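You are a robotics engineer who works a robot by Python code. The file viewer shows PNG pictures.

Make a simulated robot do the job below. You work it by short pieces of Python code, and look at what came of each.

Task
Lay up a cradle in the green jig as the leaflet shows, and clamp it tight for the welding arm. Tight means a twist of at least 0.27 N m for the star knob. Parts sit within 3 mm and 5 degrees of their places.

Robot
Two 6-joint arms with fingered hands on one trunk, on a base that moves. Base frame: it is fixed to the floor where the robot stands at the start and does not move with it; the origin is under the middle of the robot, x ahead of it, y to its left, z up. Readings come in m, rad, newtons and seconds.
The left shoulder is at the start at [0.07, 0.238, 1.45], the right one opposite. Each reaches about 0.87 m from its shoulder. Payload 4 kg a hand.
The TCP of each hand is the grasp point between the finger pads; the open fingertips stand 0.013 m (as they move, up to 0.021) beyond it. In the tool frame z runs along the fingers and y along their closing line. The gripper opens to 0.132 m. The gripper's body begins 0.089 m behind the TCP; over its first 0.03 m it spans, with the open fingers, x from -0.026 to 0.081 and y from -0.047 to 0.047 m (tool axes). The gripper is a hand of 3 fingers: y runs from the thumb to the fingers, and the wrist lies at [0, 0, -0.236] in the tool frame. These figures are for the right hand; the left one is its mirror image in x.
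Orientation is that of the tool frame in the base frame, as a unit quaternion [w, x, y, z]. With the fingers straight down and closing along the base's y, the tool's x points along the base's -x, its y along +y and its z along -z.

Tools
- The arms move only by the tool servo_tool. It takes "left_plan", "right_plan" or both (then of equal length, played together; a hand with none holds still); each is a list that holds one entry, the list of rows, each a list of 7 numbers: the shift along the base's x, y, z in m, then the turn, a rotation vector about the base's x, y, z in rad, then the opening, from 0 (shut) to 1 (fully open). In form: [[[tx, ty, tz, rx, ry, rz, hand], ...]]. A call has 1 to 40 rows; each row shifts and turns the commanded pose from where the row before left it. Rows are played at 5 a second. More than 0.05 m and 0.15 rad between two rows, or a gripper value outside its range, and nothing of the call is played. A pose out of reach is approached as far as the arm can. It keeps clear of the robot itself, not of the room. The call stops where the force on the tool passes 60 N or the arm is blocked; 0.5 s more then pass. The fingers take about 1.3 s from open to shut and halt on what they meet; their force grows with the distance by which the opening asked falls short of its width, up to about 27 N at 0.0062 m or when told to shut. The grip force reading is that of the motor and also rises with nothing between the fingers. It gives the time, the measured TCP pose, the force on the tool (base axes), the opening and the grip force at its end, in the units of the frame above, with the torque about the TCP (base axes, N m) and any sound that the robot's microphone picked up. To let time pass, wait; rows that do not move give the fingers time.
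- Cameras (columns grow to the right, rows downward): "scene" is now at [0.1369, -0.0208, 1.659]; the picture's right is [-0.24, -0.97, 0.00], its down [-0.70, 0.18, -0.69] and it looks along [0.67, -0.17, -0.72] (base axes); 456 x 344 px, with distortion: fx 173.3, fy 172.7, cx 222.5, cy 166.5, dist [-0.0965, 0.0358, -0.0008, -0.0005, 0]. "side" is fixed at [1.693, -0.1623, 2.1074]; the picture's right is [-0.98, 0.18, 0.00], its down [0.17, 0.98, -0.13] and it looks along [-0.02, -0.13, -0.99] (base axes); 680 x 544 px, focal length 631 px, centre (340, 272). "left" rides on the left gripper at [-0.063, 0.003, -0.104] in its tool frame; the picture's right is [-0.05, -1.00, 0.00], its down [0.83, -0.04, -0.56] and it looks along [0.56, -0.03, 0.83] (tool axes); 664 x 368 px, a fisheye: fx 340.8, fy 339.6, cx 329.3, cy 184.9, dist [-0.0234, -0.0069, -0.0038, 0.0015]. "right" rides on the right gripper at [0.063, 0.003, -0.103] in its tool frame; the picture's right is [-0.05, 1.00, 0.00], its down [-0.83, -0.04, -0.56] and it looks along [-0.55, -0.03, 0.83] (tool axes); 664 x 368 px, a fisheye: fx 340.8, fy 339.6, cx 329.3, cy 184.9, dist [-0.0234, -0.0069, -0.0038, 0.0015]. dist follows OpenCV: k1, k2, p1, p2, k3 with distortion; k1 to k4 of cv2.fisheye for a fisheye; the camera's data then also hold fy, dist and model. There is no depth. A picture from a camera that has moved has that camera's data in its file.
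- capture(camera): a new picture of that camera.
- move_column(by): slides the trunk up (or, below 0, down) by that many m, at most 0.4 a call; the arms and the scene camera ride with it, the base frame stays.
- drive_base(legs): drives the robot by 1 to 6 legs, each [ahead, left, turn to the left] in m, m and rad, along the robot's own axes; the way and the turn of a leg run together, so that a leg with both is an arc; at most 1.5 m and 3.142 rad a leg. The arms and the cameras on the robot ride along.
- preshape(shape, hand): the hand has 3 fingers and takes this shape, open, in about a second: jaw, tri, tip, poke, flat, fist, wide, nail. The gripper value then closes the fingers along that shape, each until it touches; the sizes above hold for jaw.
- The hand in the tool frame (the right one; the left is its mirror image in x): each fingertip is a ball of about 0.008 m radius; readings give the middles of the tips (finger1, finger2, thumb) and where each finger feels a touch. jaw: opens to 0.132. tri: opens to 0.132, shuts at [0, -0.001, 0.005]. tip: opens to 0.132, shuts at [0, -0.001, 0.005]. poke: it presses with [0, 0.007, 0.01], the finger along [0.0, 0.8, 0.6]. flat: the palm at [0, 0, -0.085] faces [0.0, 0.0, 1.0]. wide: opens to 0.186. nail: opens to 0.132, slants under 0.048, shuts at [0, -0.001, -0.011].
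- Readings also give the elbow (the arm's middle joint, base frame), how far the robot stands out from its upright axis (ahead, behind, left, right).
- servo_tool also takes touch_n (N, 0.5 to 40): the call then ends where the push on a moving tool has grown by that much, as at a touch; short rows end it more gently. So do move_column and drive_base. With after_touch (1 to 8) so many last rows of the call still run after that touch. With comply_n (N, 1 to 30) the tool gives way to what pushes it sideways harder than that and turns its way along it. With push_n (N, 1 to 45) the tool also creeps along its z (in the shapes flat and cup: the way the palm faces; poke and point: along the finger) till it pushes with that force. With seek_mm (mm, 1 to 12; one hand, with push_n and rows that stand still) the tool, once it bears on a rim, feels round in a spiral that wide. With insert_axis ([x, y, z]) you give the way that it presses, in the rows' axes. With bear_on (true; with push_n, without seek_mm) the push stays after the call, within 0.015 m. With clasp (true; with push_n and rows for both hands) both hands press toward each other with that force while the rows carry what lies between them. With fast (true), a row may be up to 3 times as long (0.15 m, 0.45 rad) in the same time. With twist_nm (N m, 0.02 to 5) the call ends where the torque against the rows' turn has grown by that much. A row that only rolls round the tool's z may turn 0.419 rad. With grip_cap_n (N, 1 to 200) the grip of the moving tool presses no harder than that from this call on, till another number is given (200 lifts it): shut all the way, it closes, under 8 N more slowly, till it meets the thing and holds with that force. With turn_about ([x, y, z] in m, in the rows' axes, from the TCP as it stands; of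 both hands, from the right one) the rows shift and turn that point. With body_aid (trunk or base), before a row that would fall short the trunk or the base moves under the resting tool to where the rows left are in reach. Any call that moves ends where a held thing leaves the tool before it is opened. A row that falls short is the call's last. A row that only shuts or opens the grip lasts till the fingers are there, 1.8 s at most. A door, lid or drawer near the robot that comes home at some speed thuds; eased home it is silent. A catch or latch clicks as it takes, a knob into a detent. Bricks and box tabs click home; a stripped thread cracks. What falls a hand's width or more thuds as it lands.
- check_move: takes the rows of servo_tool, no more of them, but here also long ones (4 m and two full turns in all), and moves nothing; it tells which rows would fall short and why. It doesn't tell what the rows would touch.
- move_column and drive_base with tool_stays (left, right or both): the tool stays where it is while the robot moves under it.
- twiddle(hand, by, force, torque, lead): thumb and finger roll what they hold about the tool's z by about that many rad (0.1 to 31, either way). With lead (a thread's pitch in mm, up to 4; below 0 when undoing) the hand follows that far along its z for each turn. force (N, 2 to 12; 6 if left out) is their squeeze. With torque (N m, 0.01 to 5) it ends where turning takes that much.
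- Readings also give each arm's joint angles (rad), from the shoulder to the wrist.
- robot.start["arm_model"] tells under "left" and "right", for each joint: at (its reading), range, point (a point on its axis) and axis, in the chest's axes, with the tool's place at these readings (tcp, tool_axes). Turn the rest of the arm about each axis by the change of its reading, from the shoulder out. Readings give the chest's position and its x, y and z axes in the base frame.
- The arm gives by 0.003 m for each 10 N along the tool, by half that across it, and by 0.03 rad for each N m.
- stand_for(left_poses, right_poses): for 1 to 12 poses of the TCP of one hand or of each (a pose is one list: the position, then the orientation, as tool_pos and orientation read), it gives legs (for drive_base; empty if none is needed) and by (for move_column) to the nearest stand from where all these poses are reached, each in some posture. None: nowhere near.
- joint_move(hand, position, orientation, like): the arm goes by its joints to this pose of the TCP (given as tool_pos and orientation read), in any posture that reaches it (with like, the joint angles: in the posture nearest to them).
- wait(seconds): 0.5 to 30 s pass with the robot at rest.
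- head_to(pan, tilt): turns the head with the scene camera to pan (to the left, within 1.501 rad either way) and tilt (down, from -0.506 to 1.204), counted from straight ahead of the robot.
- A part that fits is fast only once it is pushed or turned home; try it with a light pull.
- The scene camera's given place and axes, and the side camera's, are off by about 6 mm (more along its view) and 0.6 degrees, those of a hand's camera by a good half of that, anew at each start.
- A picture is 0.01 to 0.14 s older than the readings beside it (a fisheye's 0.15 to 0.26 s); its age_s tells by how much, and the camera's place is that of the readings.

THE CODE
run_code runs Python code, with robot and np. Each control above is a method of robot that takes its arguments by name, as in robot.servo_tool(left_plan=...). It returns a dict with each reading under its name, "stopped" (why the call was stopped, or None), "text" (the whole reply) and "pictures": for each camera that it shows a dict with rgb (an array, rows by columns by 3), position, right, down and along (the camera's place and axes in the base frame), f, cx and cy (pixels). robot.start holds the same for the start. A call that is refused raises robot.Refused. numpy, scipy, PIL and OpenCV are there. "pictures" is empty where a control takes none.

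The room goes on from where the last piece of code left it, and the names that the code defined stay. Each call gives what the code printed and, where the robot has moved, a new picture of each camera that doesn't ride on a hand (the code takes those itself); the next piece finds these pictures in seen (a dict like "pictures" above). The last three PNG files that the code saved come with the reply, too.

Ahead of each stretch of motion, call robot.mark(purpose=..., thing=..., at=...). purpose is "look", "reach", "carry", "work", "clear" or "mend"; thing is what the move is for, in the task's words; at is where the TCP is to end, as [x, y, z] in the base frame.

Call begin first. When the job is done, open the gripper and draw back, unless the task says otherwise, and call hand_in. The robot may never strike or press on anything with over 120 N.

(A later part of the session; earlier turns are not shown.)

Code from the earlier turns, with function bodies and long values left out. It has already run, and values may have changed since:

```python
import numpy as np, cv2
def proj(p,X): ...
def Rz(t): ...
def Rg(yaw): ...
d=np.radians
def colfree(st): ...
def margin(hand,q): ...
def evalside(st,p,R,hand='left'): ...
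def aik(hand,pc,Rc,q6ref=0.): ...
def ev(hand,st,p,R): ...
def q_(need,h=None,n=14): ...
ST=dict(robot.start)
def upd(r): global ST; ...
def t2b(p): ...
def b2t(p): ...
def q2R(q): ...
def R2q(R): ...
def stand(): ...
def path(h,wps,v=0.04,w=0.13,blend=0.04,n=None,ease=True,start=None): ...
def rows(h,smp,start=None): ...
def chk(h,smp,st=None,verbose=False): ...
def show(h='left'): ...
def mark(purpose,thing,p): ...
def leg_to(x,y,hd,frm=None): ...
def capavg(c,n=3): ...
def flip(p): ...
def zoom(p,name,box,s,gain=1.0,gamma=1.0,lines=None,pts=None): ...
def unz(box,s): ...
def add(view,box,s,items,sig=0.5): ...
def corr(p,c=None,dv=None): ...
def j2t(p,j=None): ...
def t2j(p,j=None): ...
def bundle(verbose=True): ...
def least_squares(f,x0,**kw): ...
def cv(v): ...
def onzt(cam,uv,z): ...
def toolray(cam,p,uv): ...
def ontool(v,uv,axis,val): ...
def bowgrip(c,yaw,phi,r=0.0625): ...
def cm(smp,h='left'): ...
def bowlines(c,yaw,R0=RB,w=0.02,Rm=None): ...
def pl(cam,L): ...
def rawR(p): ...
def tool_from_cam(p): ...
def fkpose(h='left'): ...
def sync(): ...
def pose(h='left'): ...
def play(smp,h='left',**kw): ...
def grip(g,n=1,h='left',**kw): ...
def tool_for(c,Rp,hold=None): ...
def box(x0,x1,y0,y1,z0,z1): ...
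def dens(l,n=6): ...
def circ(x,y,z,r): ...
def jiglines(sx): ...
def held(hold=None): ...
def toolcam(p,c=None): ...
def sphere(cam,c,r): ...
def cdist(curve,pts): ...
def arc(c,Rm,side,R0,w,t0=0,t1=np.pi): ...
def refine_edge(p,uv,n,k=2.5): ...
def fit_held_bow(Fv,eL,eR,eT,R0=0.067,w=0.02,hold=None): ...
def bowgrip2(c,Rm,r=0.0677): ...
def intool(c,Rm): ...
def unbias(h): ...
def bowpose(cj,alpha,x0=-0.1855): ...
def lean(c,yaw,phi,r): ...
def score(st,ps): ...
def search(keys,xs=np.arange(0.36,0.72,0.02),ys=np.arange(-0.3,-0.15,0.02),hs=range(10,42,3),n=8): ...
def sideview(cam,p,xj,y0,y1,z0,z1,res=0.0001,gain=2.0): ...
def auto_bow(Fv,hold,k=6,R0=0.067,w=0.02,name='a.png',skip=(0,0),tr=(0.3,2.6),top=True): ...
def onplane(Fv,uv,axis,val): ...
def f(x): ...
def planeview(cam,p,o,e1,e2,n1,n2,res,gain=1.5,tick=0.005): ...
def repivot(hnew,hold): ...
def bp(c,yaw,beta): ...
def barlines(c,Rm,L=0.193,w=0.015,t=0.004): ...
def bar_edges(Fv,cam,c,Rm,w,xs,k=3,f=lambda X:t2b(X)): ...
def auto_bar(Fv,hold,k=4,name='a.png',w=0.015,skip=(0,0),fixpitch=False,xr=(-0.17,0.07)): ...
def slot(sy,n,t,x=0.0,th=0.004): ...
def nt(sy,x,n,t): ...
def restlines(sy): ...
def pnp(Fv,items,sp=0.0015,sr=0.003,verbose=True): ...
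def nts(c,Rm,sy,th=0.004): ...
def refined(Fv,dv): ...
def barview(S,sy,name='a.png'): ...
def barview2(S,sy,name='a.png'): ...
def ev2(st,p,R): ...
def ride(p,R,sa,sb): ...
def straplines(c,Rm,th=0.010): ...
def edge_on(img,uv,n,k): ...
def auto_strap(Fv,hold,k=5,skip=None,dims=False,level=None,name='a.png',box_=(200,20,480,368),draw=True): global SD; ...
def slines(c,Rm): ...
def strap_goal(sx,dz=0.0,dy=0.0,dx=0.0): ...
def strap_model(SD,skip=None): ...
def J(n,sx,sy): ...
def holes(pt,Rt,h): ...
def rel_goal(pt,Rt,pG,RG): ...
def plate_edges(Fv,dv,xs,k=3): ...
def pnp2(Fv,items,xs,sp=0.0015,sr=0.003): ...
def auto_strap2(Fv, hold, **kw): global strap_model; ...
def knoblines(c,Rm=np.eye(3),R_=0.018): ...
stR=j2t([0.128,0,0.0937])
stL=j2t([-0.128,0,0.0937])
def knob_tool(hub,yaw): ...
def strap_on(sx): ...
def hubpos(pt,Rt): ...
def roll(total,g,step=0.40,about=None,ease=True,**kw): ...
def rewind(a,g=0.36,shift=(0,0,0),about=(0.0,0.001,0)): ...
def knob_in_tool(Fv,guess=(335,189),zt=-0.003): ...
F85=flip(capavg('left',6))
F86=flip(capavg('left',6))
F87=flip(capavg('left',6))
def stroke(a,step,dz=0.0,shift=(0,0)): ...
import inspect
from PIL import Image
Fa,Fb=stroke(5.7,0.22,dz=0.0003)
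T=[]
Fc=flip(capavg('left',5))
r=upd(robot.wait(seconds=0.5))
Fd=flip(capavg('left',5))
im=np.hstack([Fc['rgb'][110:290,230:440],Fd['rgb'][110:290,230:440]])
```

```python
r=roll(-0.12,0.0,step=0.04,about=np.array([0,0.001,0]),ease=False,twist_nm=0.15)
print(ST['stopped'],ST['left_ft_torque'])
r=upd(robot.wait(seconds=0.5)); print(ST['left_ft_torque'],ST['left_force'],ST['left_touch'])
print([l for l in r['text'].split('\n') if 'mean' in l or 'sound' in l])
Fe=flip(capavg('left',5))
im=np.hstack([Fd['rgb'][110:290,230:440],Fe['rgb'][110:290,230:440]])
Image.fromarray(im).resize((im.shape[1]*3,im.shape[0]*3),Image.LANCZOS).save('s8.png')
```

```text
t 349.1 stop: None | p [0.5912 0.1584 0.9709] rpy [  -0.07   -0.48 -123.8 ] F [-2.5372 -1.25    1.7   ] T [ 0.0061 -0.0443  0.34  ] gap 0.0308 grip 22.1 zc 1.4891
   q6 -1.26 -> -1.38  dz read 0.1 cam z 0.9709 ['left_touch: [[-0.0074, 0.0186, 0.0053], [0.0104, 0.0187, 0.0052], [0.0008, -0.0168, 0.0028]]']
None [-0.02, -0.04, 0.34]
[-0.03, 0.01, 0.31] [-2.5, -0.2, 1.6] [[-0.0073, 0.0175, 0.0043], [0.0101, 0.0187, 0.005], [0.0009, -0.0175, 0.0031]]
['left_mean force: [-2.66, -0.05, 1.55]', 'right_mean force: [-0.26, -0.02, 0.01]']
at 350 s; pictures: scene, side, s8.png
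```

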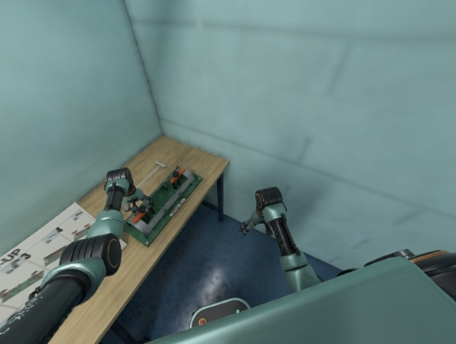

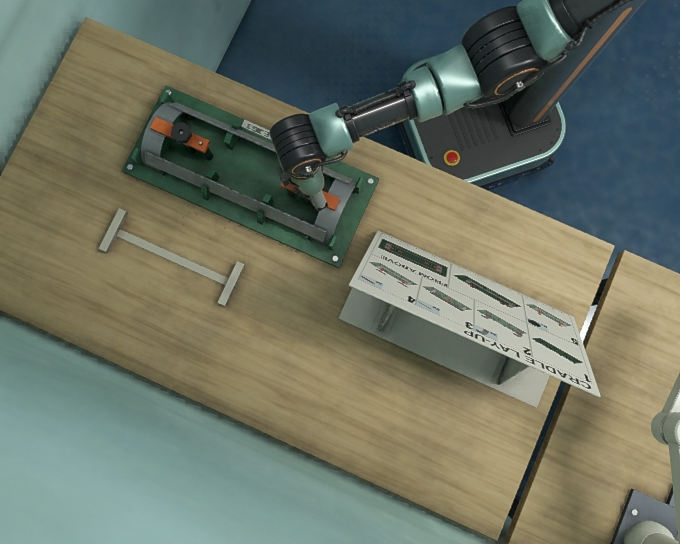

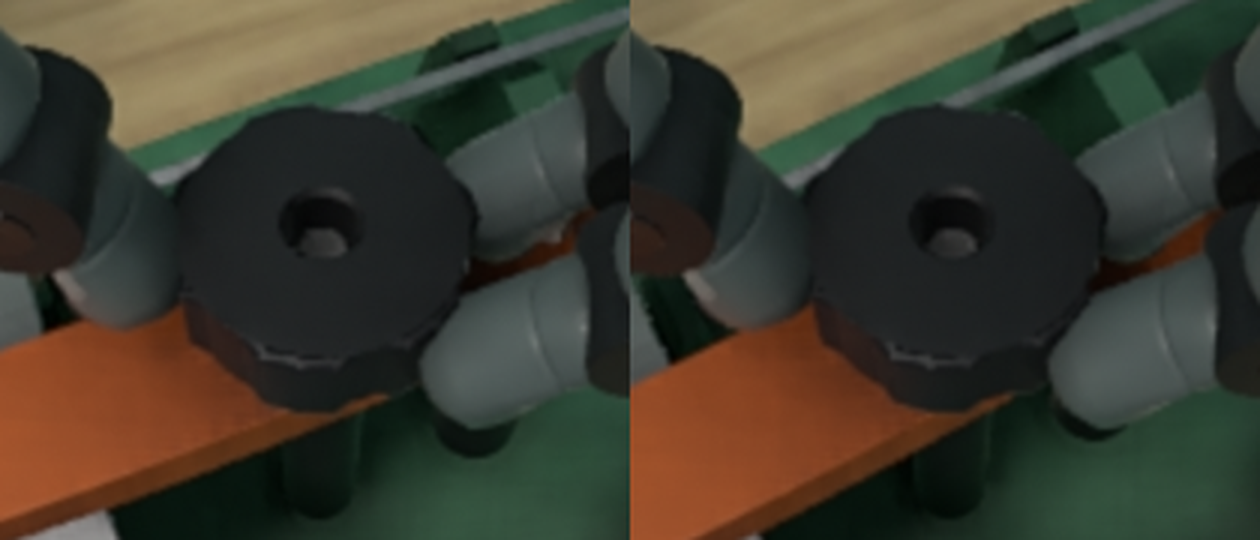

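```python
T=[]
for i in range(5):
    r=upd(robot.wait(seconds=0.5)); T.append(ST['left_ft_torque'][2])
print(T,np.mean(T))
```

```text
[0.23, 0.27, 0.2, 0.21, 0.19] 0.21999999999999997
at 352 s; pictures: scene, side
```

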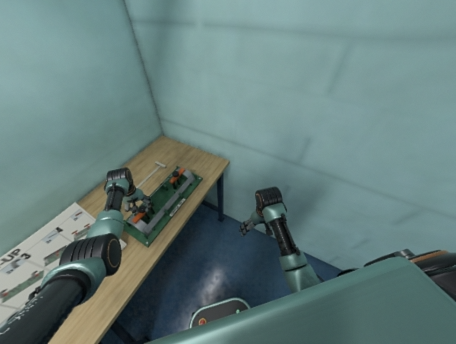

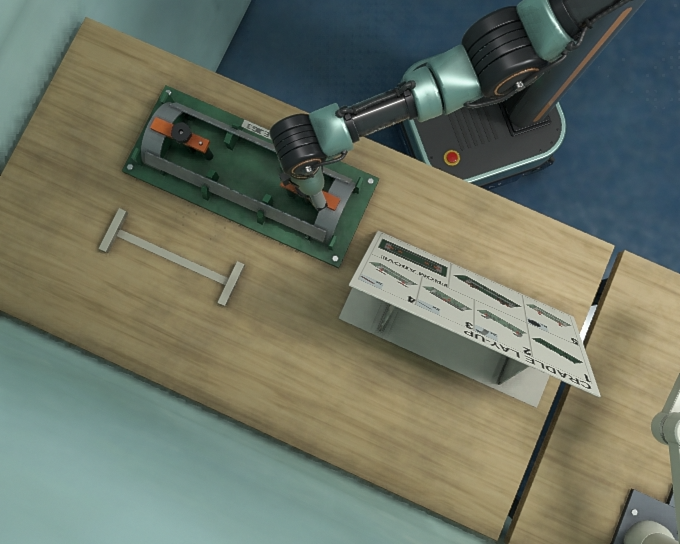

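```python
Ff=flip(capavg('left',8))
def polar(F,zt,rr,c=None):
    c=knob_in_tool(F) if c is None else c
    g=cv2.GaussianBlur(F['rgb'].astype(np.float32).mean(2),(0,0),0.6)
    A=np.radians(np.arange(0,360,0.5)); out=[]
    for r_ in rr:
        P=np.c_[c[0]+r_*np.cos(A),c[1]+r_*np.sin(A),np.full(len(A),zt)]
        uv=np.array([proj(F,p_) for p_ in P]).reshape(-1,2)
        out.append(cv2.remap(g,uv[None,:,0].astype(np.float32),uv[None,:,1].astype(np.float32),cv2.INTER_CUBIC)[0])
    return np.array(out)
rr=np.arange(0.0125,0.0195,0.00015)
PP=[polar(F,-0.003,rr) for F in (Fb,Fc,Fd,Fe,Ff)]
im=np.vstack([np.vstack([np.clip(p_/110*255,0,255),np.full((2,720),255)]) for p_ in PP]).astype(np.uint8)
Image.fromarray(im).resize((1440,im.shape[0]*3),Image.BICUBIC).save('pol.png')
im=np.hstack([Fe['rgb'][110:290,230:440],Ff['rgb'][110:290,230:440]])
Image.fromarray(im).resize((im.shape[1]*3,im.shape[0]*3),Image.LANCZOS).save('s9.png')
```

```text
bore px [334.9 186.3  14.2] tool mm [ 1.6   0.77 -3.  ]
bore px [335.3 186.4  13.2] tool mm [ 1.57  0.89 -3.  ]
bore px [336.4 186.1  13.2] tool mm [ 1.7   1.28 -3.  ]
bore px [336.9 186.3  13.5] tool mm [ 1.64  1.47 -3.  ]
bore px [336.  186.4  13.9] tool mm [ 1.56  1.15 -3.  ]
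at 352 s; pictures: pol.png, s9.png
```

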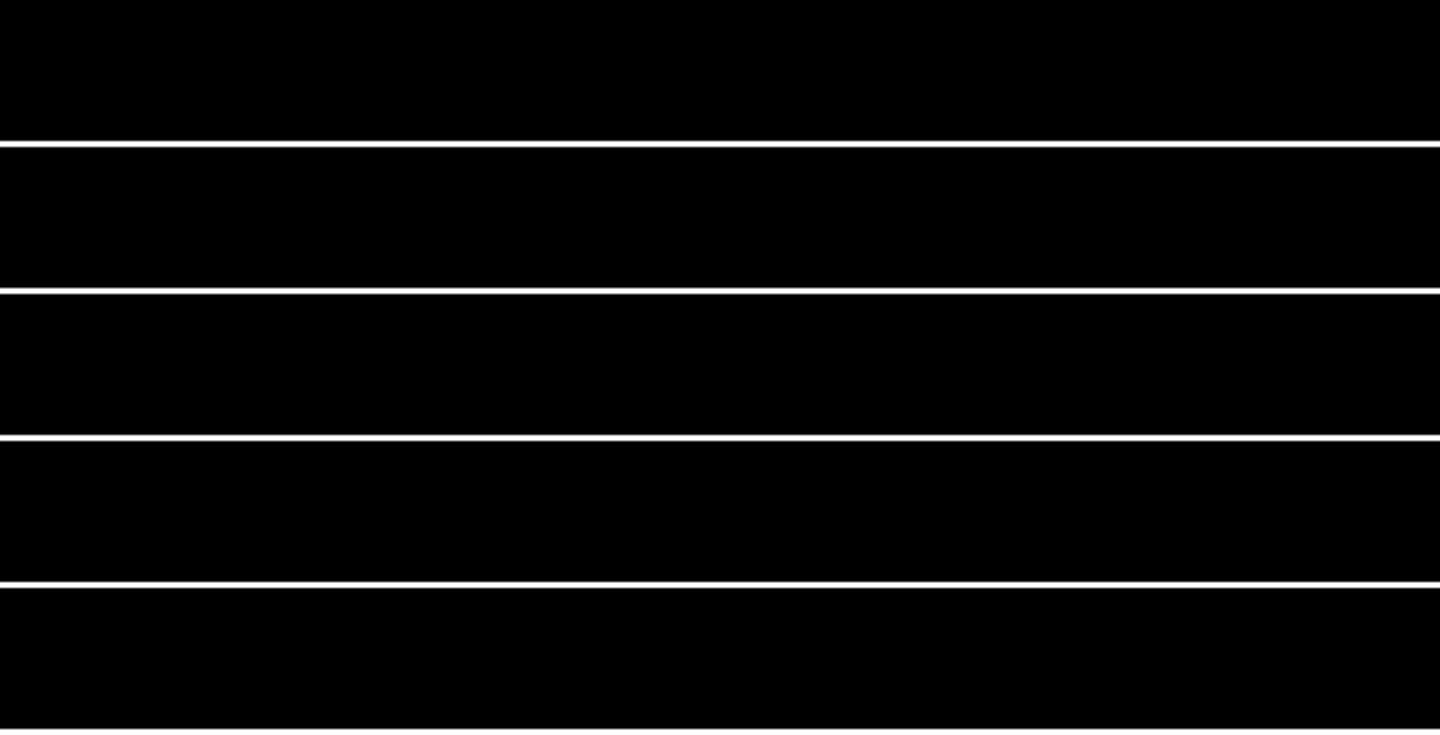

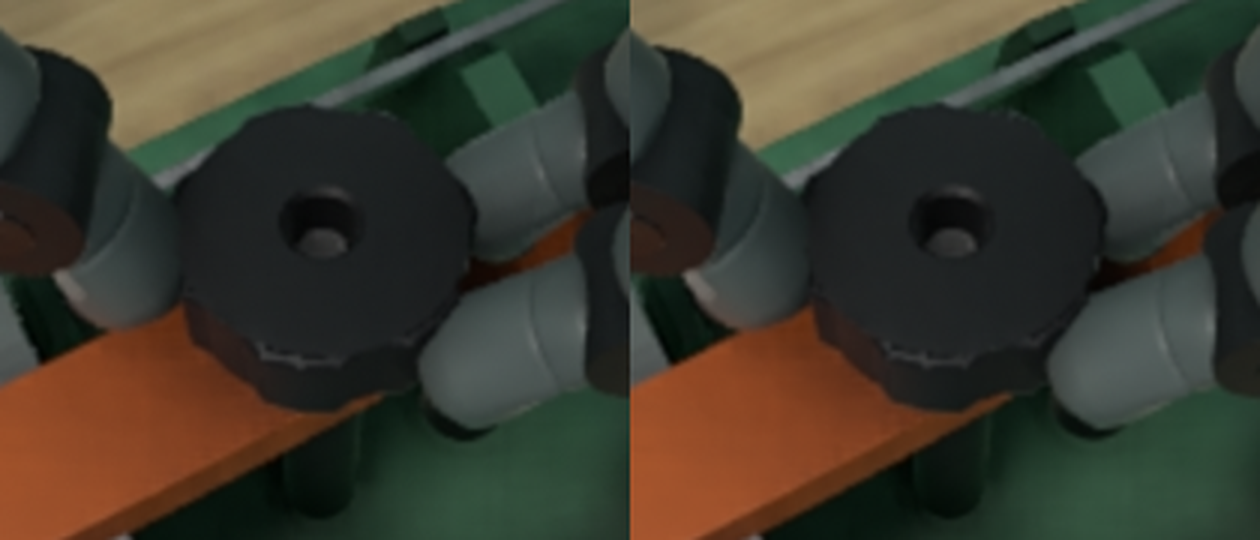

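```python
def polar(F,zt,rr,c=None):
    c=knob_in_tool(F) if c is None else c
    tc=toolcam(F)
    g=cv2.GaussianBlur(F['rgb'].astype(np.float32).mean(2),(0,0),0.6)
    A=np.radians(np.arange(0,360,0.5)); out=[]
    for r_ in rr:
        P=np.c_[c[0]+r_*np.cos(A),c[1]+r_*np.sin(A),np.full(len(A),zt)]
        uv=np.array(proj(tc,P)).reshape(-1,2)
        out.append(cv2.remap(g,uv[None,:,0].astype(np.float32),uv[None,:,1].astype(np.float32),cv2.INTER_CUBIC)[0])
    return np.array(out)
PP=[polar(F,-0.003,rr,c=np.array([0.0016,0.0011])) for F in (Fb,Fc,Fd,Fe,Ff)]
im=np.vstack([np.vstack([np.clip(p_/110*255,0,255),np.full((2,720),255)]) for p_ in PP]).astype(np.uint8)
Image.fromarray(im).resize((1440,im.shape[0]*3),Image.BICUBIC).save('pol.png')
# shift of the near rim highlight (pixels) between the frames
def sh(A,B,box):
    x0,y0,x1,y1=box
    a=cv2.resize(A['rgb'].astype(np.float32).mean(2),None,fx=8,fy=8,interpolation=cv2.INTER_CUBIC); b=cv2.resize(B['rgb'].astype(np.float32).mean(2),None,fx=8,fy=8,interpolation=cv2.INTER_CUBIC)
    m=cv2.matchTemplate(b[(y0-5)*8:(y1+5)*8,(x0-5)*8:(x1+5)*8],a[y0*8:y1*8,x0*8:x1*8],cv2.TM_CCOEFF_NORMED); _,v,_,l=cv2.minMaxLoc(m); return (l[0]/8-5,l[1]/8-5,round(v,2))
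for n_,(A,B) in dict(bc=(Fb,Fc),cd=(Fc,Fd),de=(Fd,Fe),ef=(Fe,Ff)).items():
    print(n_,'rim',sh(A,B,(310,221,345,236)),'bore',sh(A,B,(320,170,353,200)),'bg',sh(A,B,(355,110,400,150)))
```

```text
bc rim (4.625, -1.125, 0.86) bore (-1.875, -2.125, 0.65) bg (-5.0, -5.0, -0.3)
cd rim (1.5, 0.0, 0.97) bore (0.25, -0.625, 0.94) bg (-5.0, 2.25, 0.6)
de rim (0.375, -0.125, 0.97) bore (0.0, -0.125, 0.98) bg (-5.0, -5.0, 0.67)
ef rim (-0.875, -0.25, 0.94) bore (-0.125, -0.125, 0.99) bg (-0.75, -0.25, 0.99)
at 352 s; pictures: pol.png
```

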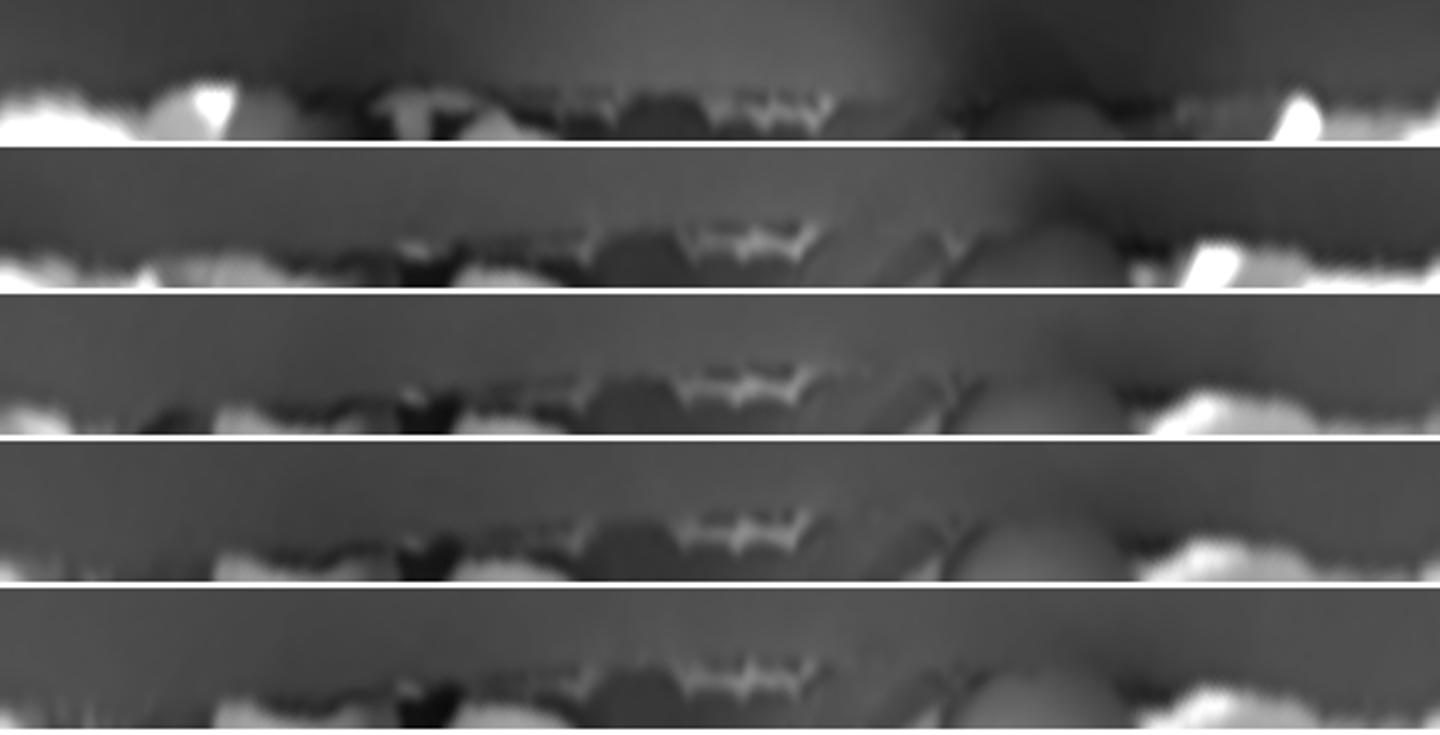

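```python
print(ST['text'])
Image.fromarray(np.clip((Ff['rgb']/255.)**0.7*255,0,255).astype(np.uint8)).resize((1328,736),Image.LANCZOS).save('full.png')
S=capavg('side',6)
zoom(S,'sidez.png',(250,130,390,280),7,1.0,0.7)
```

```text
t: 352.1
left_tool_pos: [1.6967, -0.4794, 0.9716]
left_orientation: [0.0, 0.983, 0.186, -0.005]
left_force: [-2.8, -0.5, 1.7]
left_mean force: [-2.56, 0.41, 1.86]
left_ft_torque: [0.0, -0.01, 0.19]
left_finger_gap: 0.0306
left_grip_force: 22.2
left_shape: tip
left_fingertips: [[-0.0135, 0.0202, 0.0054], [0.0117, 0.0238, 0.0056], [0.0, -0.0214, 0.0031]]
left_touch: [[-0.0071, 0.0186, 0.0048], [0.0096, 0.0192, 0.0051], [0.0014, -0.0165, 0.003]]
left_joint angles: [0.738, 0.038, 0.0, 0.723, 0.03, -1.468, -1.384]
left_elbow: [1.3911, -0.5384, 1.2716]
right_tool_pos: [1.56, -1.0091, 0.9718]
right_orientation: [-0.001, -0.08, 0.997, -0.001]
right_force: [0.5, 0.6, -0.1]
right_mean force: [0.19, 0.17, 0.1]
right_ft_torque: [-0.01, 0.01, 0.01]
right_finger_gap: 0.1317
right_grip_force: 0.0
right_shape: jaw
right_fingertips: [[0.0119, 0.0731, 0.0053], [-0.0117, 0.0742, 0.0047], [-0.0006, -0.0752, 0.0044]]
right_joint angles: [-0.056, 0.014, 0.0, 1.854, 0.016, -1.796, -1.567]
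right_elbow: [1.2452, -1.0623, 1.1667]
trunk travel left (down, up): [-0.935, 0.005]
robot x, y, heading: [1.1256, -0.8377, 0.158]
stands out: [0.658, 0.258, 0.325, 0.327]
chest position: [1.1307, -0.8352, 1.4891]
chest axes: [[0.9872, 0.1596, -0.0018], [-0.1596, 0.9872, -0.0001], [0.0018, 0.0003, 1.0]]
head pan, tilt: [-0.246, 0.799]
at 352 s; pictures: full.png, sidez.png
```

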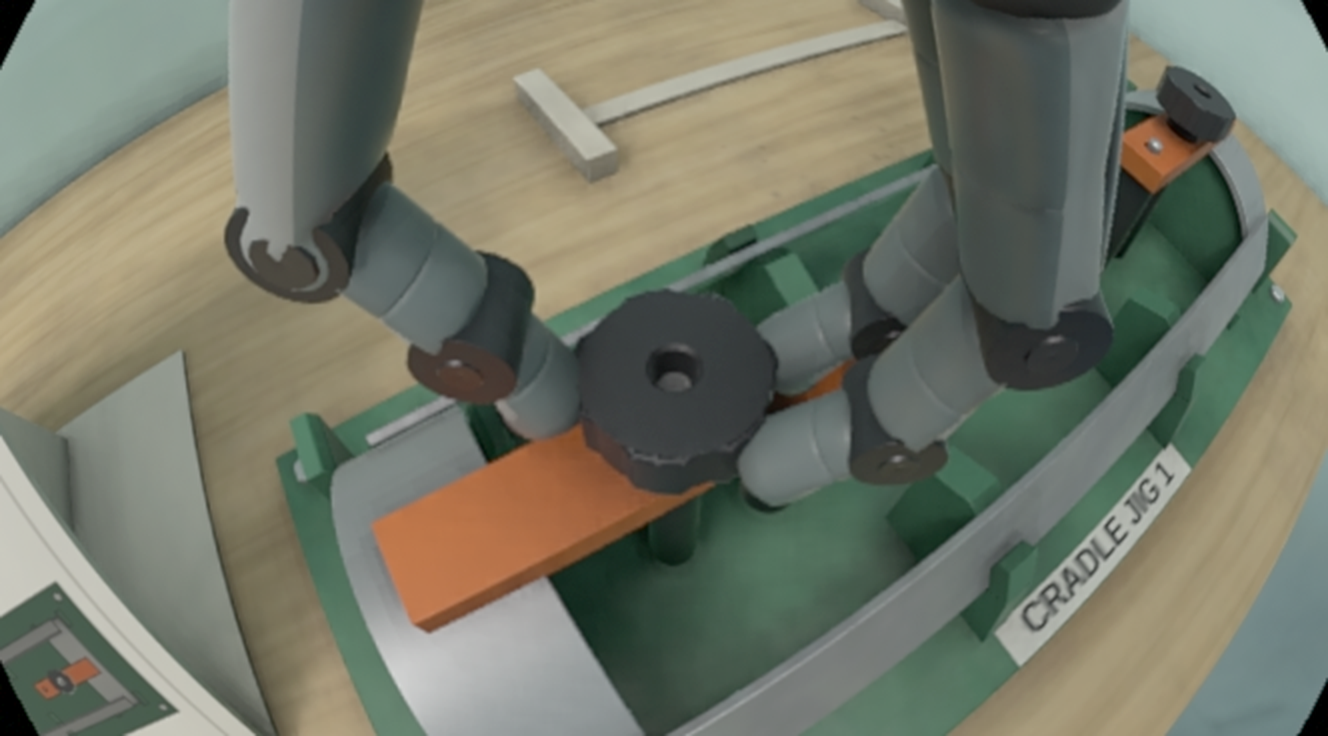

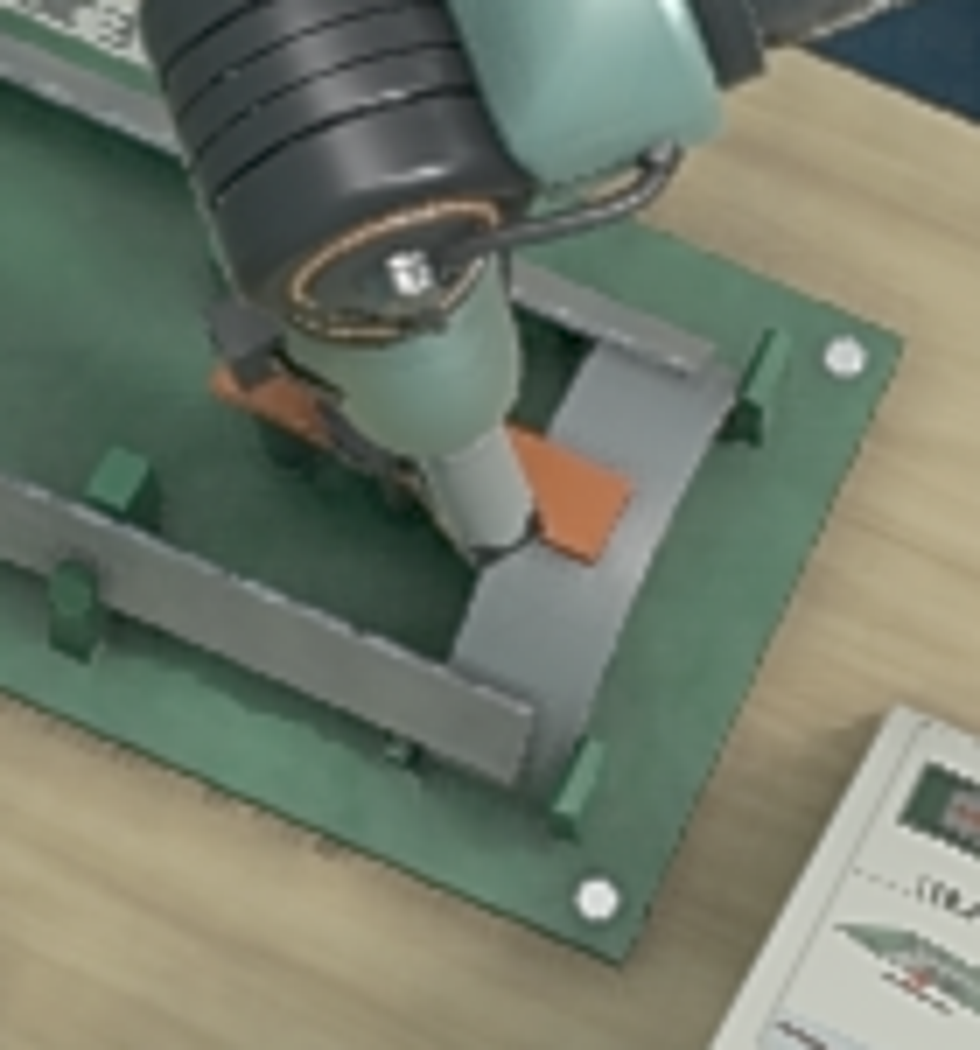

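```python
r=roll(-0.32,0.0,step=0.04,about=np.array([0,0.001,0]),ease=False,twist_nm=0.23)
print(ST['stopped'],ST['left_ft_torque'])
Fg=flip(capavg('left',6))
T=[]
for i in range(3):
    r=upd(robot.wait(seconds=0.5)); T.append(ST['left_ft_torque'][2]); print([l for l in r['text'].split('\n') if 'sound' in l or 'heard' in l])
print(T,np.mean(T))
Fh=flip(capavg('left',6))
for n_,(A,B) in dict(fg=(Ff,Fg),gh=(Fg,Fh)).items():
    print(n_,'rim',sh(A,B,(310,221,345,236)),'bore',sh(A,B,(320,170,353,200)),'bg',sh(A,B,(355,110,400,150)))
im=np.hstack([Fg['rgb'][110:290,230:440],Fh['rgb'][110:290,230:440]])
Image.fromarray(im).resize((im.shape[1]*3,im.shape[0]*3),Image.LANCZOS).save('s10.png')
```

```text
t 353.3 stop: stopped in row 4 (left hand): the torque grew by the amount asked; the commanded pose is now the measured one | p [0.5902 0.1585 0.9708] rpy [   0.01   -0.36 -128.45] F [-1.9332 -0.716   1.    ] T [0.0222 0.003  0.25  ] gap 0.0305 grip 21.9 zc 1.4891
   q6 -1.38 -> -1.46  dz read 0.0 cam z 0.9708 ['left_touch: [[-0.0085, 0.0172, 0.0045], [0.0102, 0.0185, 0.0049], [0.002, -0.0166, 0.0033]]', 'stopped in row 4 (left hand): the torque grew by the amount asked; the commanded pose is now the measured one']
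stopped in row 4 (left hand): the torque grew by the amount asked; the commanded pose is now the measured one [0.02, -0.01, 0.25]
[]
[]
[]
[0.21, 0.19, 0.18] 0.19333333333333336
fg rim (2.375, -0.5, 0.91) bore (0.375, -0.625, 0.98) bg (-5.0, -5.0, 0.89)
gh rim (-1.125, -0.25, 0.95) bore (-0.375, -0.125, 0.99) bg (0.5, 0.125, 0.99)
at 355 s; pictures: scene, side, s10.png
```

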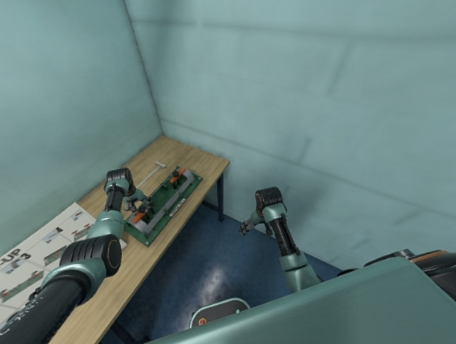

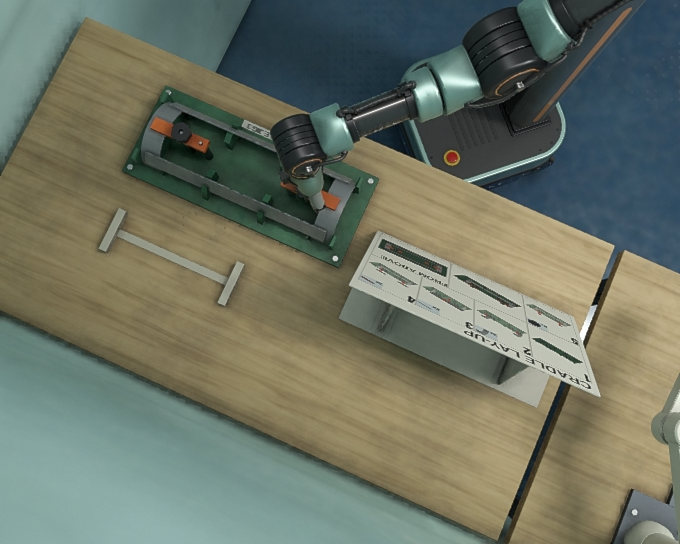

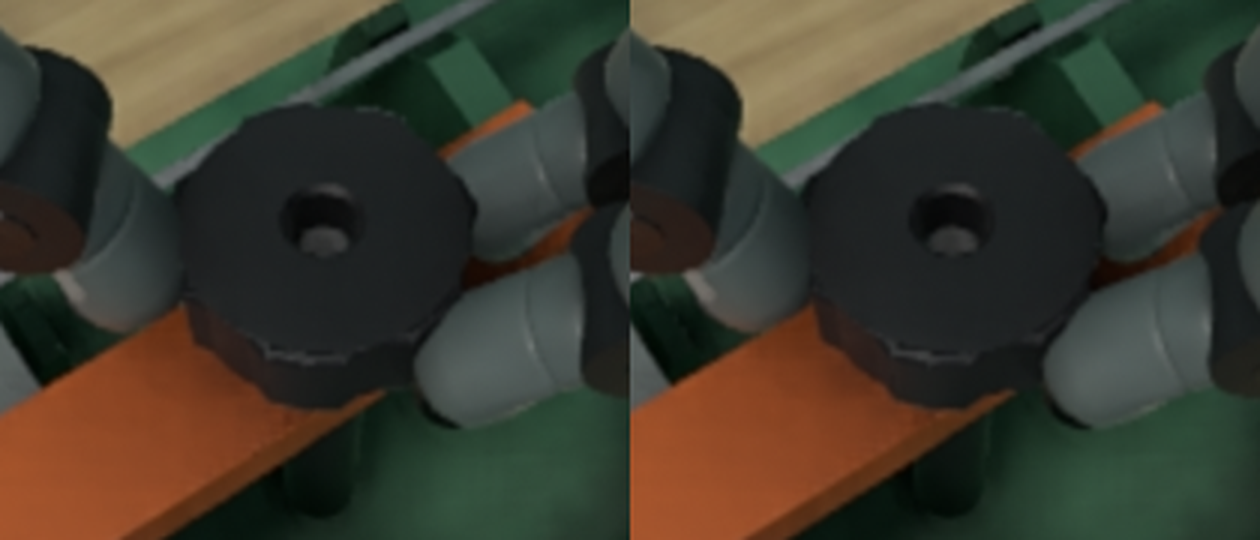

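```python
T=[]
for s_ in (3.0,0.5,0.5,0.5):
    r=upd(robot.wait(seconds=s_)); T.append((ST['t'],ST['left_ft_torque'][2]))
print(T)
Fi=flip(capavg('left',6))
for n_,(A,B) in dict(hi=(Fh,Fi)).items():
    print(n_,'rim',sh(A,B,(310,221,345,236)),'bore',sh(A,B,(320,170,353,200)),'bg',sh(A,B,(355,110,400,150)))
```

```text
[(357.9, 0.17), (358.4, 0.11), (358.9, 0.14), (359.4, 0.13)]
hi rim (-0.5, -0.125, 0.97) bore (-0.125, 0.0, 0.99) bg (-0.375, -0.125, 0.99)
at 359 s; pictures: scene, side
```

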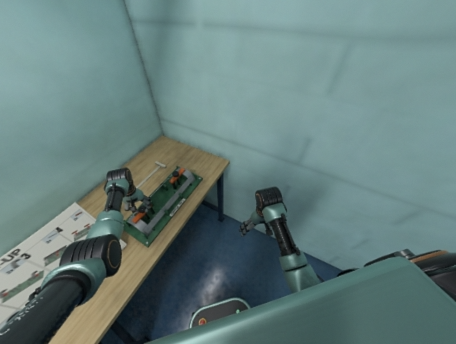

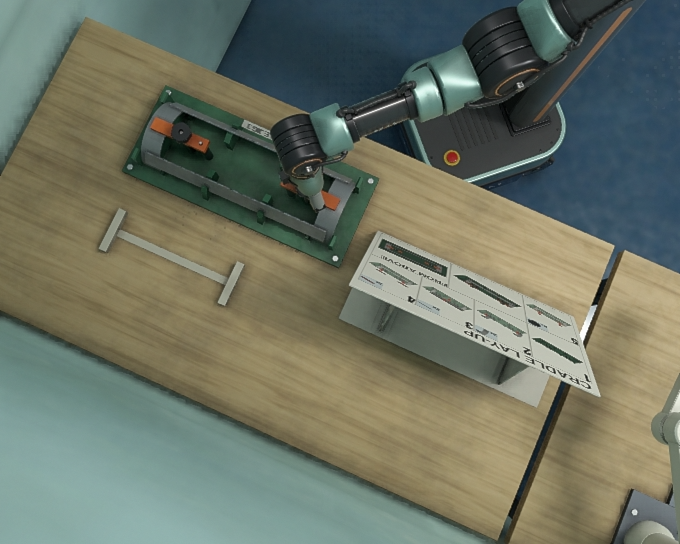

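```python
L=[]
for k,v in list(globals().items()):
    if isinstance(v,dict) and 'rgb' in v:
        L.append((k,v['rgb'].shape,np.round(v['position'],3) if 'position' in v else None,[kk for kk in v.keys() if kk not in('rgb','position','right','down','along','f','cx','cy','fy','dist','model')]))
for l in L: print(l)
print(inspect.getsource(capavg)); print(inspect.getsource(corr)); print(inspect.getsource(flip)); print(stR,stL)
```

```text
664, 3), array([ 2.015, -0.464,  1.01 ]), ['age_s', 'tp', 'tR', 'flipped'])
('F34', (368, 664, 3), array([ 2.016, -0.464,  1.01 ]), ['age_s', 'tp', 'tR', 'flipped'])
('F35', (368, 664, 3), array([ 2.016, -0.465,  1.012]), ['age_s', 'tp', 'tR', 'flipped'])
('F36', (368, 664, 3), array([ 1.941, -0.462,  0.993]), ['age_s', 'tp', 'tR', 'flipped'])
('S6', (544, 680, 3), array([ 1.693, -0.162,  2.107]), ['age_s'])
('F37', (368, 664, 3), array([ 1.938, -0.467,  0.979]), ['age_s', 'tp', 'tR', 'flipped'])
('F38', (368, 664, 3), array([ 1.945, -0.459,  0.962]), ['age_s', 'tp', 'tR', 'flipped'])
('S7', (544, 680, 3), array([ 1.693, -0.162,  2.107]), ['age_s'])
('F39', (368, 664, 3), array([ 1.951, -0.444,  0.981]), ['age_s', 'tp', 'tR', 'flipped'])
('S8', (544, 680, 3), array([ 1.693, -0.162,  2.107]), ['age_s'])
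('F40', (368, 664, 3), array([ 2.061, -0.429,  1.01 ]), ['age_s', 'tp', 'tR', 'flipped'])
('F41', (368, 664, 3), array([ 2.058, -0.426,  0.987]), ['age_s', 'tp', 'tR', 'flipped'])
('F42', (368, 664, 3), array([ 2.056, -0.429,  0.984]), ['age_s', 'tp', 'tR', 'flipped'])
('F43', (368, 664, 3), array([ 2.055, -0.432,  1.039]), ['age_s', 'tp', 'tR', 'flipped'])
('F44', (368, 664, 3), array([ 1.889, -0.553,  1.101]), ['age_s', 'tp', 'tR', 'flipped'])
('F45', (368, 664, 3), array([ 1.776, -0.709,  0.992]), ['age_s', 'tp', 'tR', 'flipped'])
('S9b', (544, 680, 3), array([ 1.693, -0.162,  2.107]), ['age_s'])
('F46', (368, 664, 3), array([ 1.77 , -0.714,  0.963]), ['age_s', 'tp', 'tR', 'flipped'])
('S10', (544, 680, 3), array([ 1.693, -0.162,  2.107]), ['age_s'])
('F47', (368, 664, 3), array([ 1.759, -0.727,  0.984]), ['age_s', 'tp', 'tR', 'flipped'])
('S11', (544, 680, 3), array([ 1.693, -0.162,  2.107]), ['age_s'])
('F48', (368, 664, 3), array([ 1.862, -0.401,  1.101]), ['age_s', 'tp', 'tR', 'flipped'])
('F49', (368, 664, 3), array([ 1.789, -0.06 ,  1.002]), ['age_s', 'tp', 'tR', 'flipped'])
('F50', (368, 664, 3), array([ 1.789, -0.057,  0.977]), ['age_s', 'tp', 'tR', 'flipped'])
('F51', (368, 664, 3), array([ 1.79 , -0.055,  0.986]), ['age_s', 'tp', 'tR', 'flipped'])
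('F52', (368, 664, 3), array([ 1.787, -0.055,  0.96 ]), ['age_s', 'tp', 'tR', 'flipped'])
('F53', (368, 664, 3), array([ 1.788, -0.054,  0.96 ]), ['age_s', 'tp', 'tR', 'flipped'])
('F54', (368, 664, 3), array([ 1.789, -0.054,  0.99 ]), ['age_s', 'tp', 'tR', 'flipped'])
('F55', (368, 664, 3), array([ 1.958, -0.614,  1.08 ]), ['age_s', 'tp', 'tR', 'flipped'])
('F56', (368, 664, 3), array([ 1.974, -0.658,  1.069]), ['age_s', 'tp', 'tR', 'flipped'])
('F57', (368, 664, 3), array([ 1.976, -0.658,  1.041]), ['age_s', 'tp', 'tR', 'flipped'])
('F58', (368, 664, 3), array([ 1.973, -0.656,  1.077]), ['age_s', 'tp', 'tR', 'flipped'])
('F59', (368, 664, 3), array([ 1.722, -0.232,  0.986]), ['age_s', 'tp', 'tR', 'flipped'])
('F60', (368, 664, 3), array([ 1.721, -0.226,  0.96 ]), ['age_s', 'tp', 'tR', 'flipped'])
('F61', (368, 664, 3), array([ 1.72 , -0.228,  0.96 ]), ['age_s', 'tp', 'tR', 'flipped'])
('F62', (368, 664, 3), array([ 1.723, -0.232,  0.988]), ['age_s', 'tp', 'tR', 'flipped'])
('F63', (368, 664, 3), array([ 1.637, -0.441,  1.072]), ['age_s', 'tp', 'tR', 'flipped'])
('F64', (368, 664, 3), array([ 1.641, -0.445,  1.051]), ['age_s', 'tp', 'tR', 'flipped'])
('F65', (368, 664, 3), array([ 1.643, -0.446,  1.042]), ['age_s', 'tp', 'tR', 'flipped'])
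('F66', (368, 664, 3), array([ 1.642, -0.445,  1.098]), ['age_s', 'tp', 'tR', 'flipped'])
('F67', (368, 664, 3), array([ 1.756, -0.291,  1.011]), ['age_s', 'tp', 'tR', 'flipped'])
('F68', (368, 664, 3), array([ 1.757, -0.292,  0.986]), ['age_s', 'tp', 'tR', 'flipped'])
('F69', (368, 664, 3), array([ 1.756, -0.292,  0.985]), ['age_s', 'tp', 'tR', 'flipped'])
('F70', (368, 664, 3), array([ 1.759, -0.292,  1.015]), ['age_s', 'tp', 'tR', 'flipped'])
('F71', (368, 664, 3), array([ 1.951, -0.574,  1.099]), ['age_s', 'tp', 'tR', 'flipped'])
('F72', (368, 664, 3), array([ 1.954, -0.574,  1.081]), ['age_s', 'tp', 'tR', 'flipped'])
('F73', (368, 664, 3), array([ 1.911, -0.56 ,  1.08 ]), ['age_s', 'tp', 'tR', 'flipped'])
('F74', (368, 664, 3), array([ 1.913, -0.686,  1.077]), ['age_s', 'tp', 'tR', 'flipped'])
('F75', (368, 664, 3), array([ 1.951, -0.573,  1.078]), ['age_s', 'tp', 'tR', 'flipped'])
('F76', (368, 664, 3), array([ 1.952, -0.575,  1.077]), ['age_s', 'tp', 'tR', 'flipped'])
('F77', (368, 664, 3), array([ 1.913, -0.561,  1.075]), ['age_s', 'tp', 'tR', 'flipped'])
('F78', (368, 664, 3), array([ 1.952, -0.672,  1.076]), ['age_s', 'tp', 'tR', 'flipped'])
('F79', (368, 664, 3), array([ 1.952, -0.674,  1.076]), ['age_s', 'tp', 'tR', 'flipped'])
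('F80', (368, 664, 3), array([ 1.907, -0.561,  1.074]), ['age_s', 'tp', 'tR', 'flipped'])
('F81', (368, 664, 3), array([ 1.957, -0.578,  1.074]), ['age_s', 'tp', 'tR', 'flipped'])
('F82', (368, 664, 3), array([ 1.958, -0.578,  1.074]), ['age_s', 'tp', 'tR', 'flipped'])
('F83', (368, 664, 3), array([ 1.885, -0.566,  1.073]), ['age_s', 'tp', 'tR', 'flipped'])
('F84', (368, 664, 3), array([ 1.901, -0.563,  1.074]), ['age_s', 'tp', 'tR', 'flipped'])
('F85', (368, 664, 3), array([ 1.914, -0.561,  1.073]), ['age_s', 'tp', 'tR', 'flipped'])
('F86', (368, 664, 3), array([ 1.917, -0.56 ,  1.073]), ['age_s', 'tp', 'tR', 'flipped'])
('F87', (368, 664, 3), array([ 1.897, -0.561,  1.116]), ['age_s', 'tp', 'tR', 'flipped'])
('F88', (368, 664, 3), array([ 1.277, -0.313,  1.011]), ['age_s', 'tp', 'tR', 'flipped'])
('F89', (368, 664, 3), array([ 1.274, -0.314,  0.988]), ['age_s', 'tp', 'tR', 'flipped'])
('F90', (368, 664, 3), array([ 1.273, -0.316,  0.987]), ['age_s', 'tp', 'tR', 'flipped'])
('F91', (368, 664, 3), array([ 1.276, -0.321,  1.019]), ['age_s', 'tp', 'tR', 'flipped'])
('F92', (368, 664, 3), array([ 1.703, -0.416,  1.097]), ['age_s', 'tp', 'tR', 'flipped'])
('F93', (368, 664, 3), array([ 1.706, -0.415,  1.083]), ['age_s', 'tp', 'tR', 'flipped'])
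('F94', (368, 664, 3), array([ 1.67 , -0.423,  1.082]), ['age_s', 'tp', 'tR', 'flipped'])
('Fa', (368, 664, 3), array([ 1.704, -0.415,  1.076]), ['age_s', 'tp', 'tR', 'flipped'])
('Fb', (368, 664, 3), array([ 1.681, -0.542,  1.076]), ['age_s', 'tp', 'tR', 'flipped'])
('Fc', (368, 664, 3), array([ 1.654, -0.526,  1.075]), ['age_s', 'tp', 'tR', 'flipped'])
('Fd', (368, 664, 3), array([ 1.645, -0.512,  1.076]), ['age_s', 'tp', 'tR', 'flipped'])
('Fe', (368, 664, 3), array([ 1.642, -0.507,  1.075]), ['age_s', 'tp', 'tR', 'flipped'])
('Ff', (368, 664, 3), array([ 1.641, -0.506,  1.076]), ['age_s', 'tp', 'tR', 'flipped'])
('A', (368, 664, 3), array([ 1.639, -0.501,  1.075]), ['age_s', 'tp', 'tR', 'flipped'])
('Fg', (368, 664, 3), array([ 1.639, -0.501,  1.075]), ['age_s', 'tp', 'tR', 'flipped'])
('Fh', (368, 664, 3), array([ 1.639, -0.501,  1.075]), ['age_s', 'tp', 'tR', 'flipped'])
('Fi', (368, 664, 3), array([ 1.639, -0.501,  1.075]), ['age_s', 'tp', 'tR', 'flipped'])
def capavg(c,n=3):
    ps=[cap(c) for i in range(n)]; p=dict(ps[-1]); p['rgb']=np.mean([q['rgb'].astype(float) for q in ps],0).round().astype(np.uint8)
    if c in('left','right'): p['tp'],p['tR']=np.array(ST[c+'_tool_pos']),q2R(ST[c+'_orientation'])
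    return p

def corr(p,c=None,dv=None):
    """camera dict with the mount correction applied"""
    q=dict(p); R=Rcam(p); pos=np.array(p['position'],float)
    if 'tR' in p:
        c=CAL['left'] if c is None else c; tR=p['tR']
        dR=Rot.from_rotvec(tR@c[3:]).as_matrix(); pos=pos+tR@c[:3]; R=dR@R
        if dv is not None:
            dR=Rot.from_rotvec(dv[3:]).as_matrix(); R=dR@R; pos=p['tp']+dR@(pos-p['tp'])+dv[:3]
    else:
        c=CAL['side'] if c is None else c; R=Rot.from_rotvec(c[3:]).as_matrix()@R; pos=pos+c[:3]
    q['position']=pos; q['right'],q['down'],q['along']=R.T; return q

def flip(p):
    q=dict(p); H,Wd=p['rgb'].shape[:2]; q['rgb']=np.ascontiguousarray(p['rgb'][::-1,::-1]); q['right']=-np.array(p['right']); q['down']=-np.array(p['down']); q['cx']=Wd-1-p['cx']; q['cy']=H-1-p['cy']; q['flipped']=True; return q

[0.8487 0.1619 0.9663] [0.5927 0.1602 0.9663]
at 359 s; pictures: none, as the robot has not moved
```

```python
S=capavg('side',24)
def topv(F,c,z,half=0.026,n=260,gam=0.6):
    q=corr(F); xs=np.linspace(-half,half,n); X,Y=np.meshgrid(xs,xs[::-1])
    P=np.c_[c[0]+X.ravel(),c[1]+Y.ravel(),np.full(n*n,z)]
    Pb=np.array([t2b(p_) for p_ in P[[0,1,n]]]); ex=Pb[1]-Pb[0]; ey=Pb[2]-Pb[0]
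    I,J=np.meshgrid(np.arange(n),np.arange(n)); B=Pb[0]+I.ravel()[:,None]*ex+J.ravel()[:,None]*ey
    uv=proj(q,B).astype(np.float32).reshape(n,n,2)
    im=cv2.remap(F['rgb'],uv[...,0],uv[...,1],cv2.INTER_CUBIC)
    return (np.clip(im/255.*1.3,0,1)**gam*255).astype(np.uint8)
zt=0.9745
ims=[topv(F,stR,zt) for F in (F85,F86,F87,S,Fd,Ff,Fh,Fi)]
Image.fromarray(np.vstack([np.hstack(ims[:4]),np.hstack(ims[4:])])).save('top.png')
```

```text
at 359 s; pictures: top.png
```

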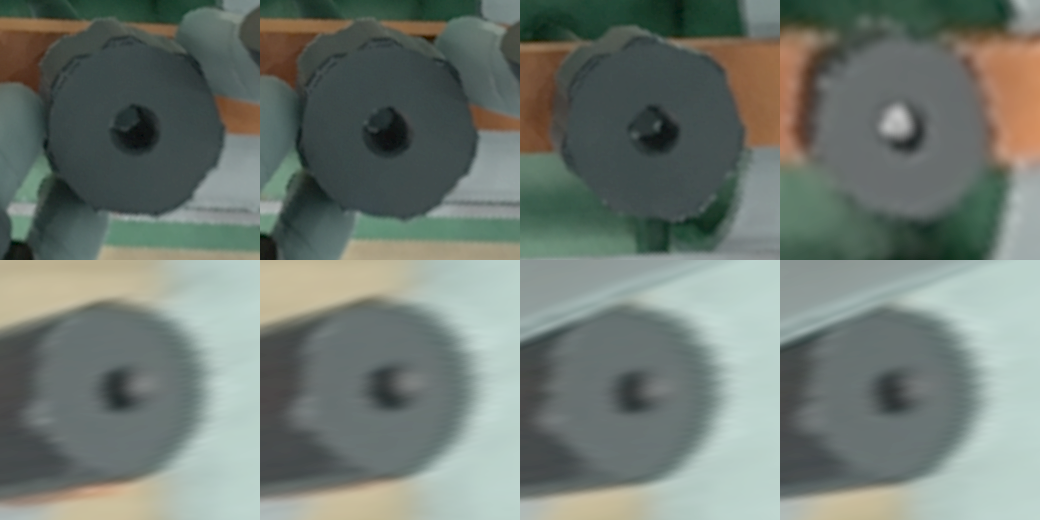

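```python
p,R=pose()
pend=np.array([0.56,0.02,1.12])
mark('clear','second star knob',p+[0,0,0.0])
r=play([(p,R,0.28),(p,R,0.37),(p,R,0.42)],grip_cap_n=200)
Fj=flip(capavg('left',10))
r=upd(robot.wait(seconds=4.0))
Fk=flip(capavg('left',10))
for n_,(A,B) in dict(ij=(Fi,Fj),jk=(Fj,Fk)).items():
    print(n_,'rim',sh(A,B,(310,221,345,236)),'bore',sh(A,B,(320,170,353,200)),'bg',sh(A,B,(355,110,400,150)))
im=np.hstack([Fj['rgb'][110:290,230:440],Fk['rgb'][110:290,230:440]])
Image.fromarray(im).resize((im.shape[1]*3,im.shape[0]*3),Image.LANCZOS).save('s11.png')
```

```text
t 361.1 stop: None | p [0.5917 0.1576 0.9712] rpy [   0.12   -0.36 -129.16] F [ 0.0826  0.0564 -0.4   ] T [-0.0413 -0.0282  0.04  ] gap 0.0551 grip 0.0 zc 1.489
   err to aim mm [ 1.4 -1.   0.4] deg [-0.07 -0.08 -0.71] | reading-cam [-2.1  0.7  0. ]
ij rim (-1.75, 1.25, 0.94) bore (-1.625, 0.625, 0.97) bg (-1.375, 0.125, 0.99)
jk rim (0.5, -0.125, 0.94) bore (0.5, -0.125, 0.98) bg (0.25, -0.125, 1.0)
at 365 s; pictures: scene, side, s11.png
```

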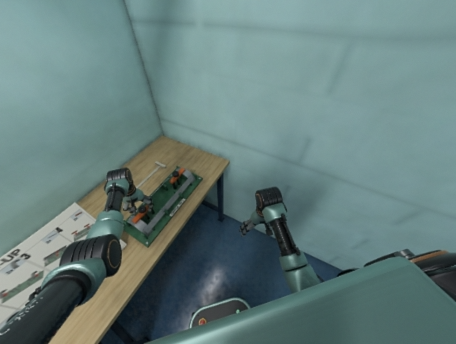

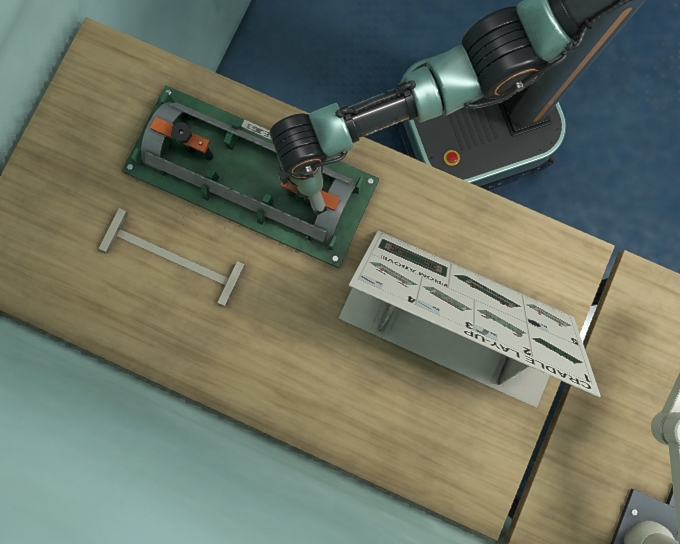

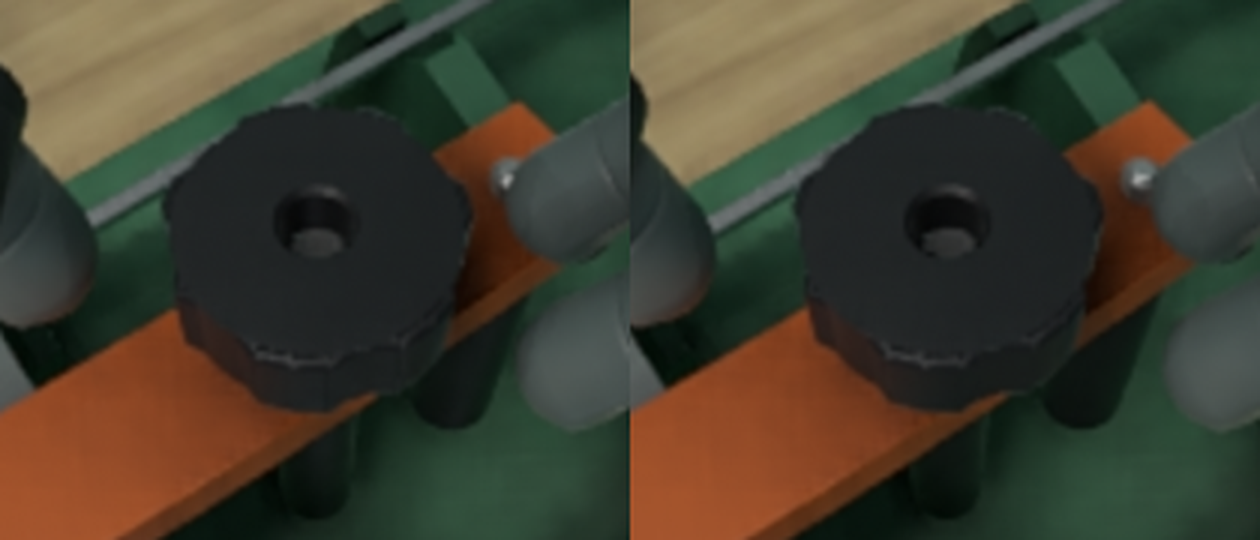

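```python
p,R=pose()
pend=np.array([0.53,-0.06,1.08])
smp=path('left',[(p+[0,0,0.07],R,0.5),(pend,Rz(d(10))@R if False else R,1.0)],v=0.04,blend=0.03)
chk('left',smp)
cm('left',smp) if cm.__code__.co_argcount>=2 and cm.__code__.co_varnames[0]=='h' else cm(smp)
```

```text
left rows 10 min margin -0.03 min leaflet clearance 0.135 q6 -1.6 -1.43 max dq 0.2
left hand would fall short: row 7, 8, 9, 10 (row 7: joint 5 at its end (1 is at the shoulder); short by 0.01 m and 0.0 rad; no clear posture reaches the last pose from here; it does with the base -0.2 m ahead and 0.0 to the left; it does with the tool turned by [-0.244, -0.454, 0.0] rad about the base axes; with body_aid the robot looks for a place from which the rows are in reach)
at 365 s; pictures: scene, side
```

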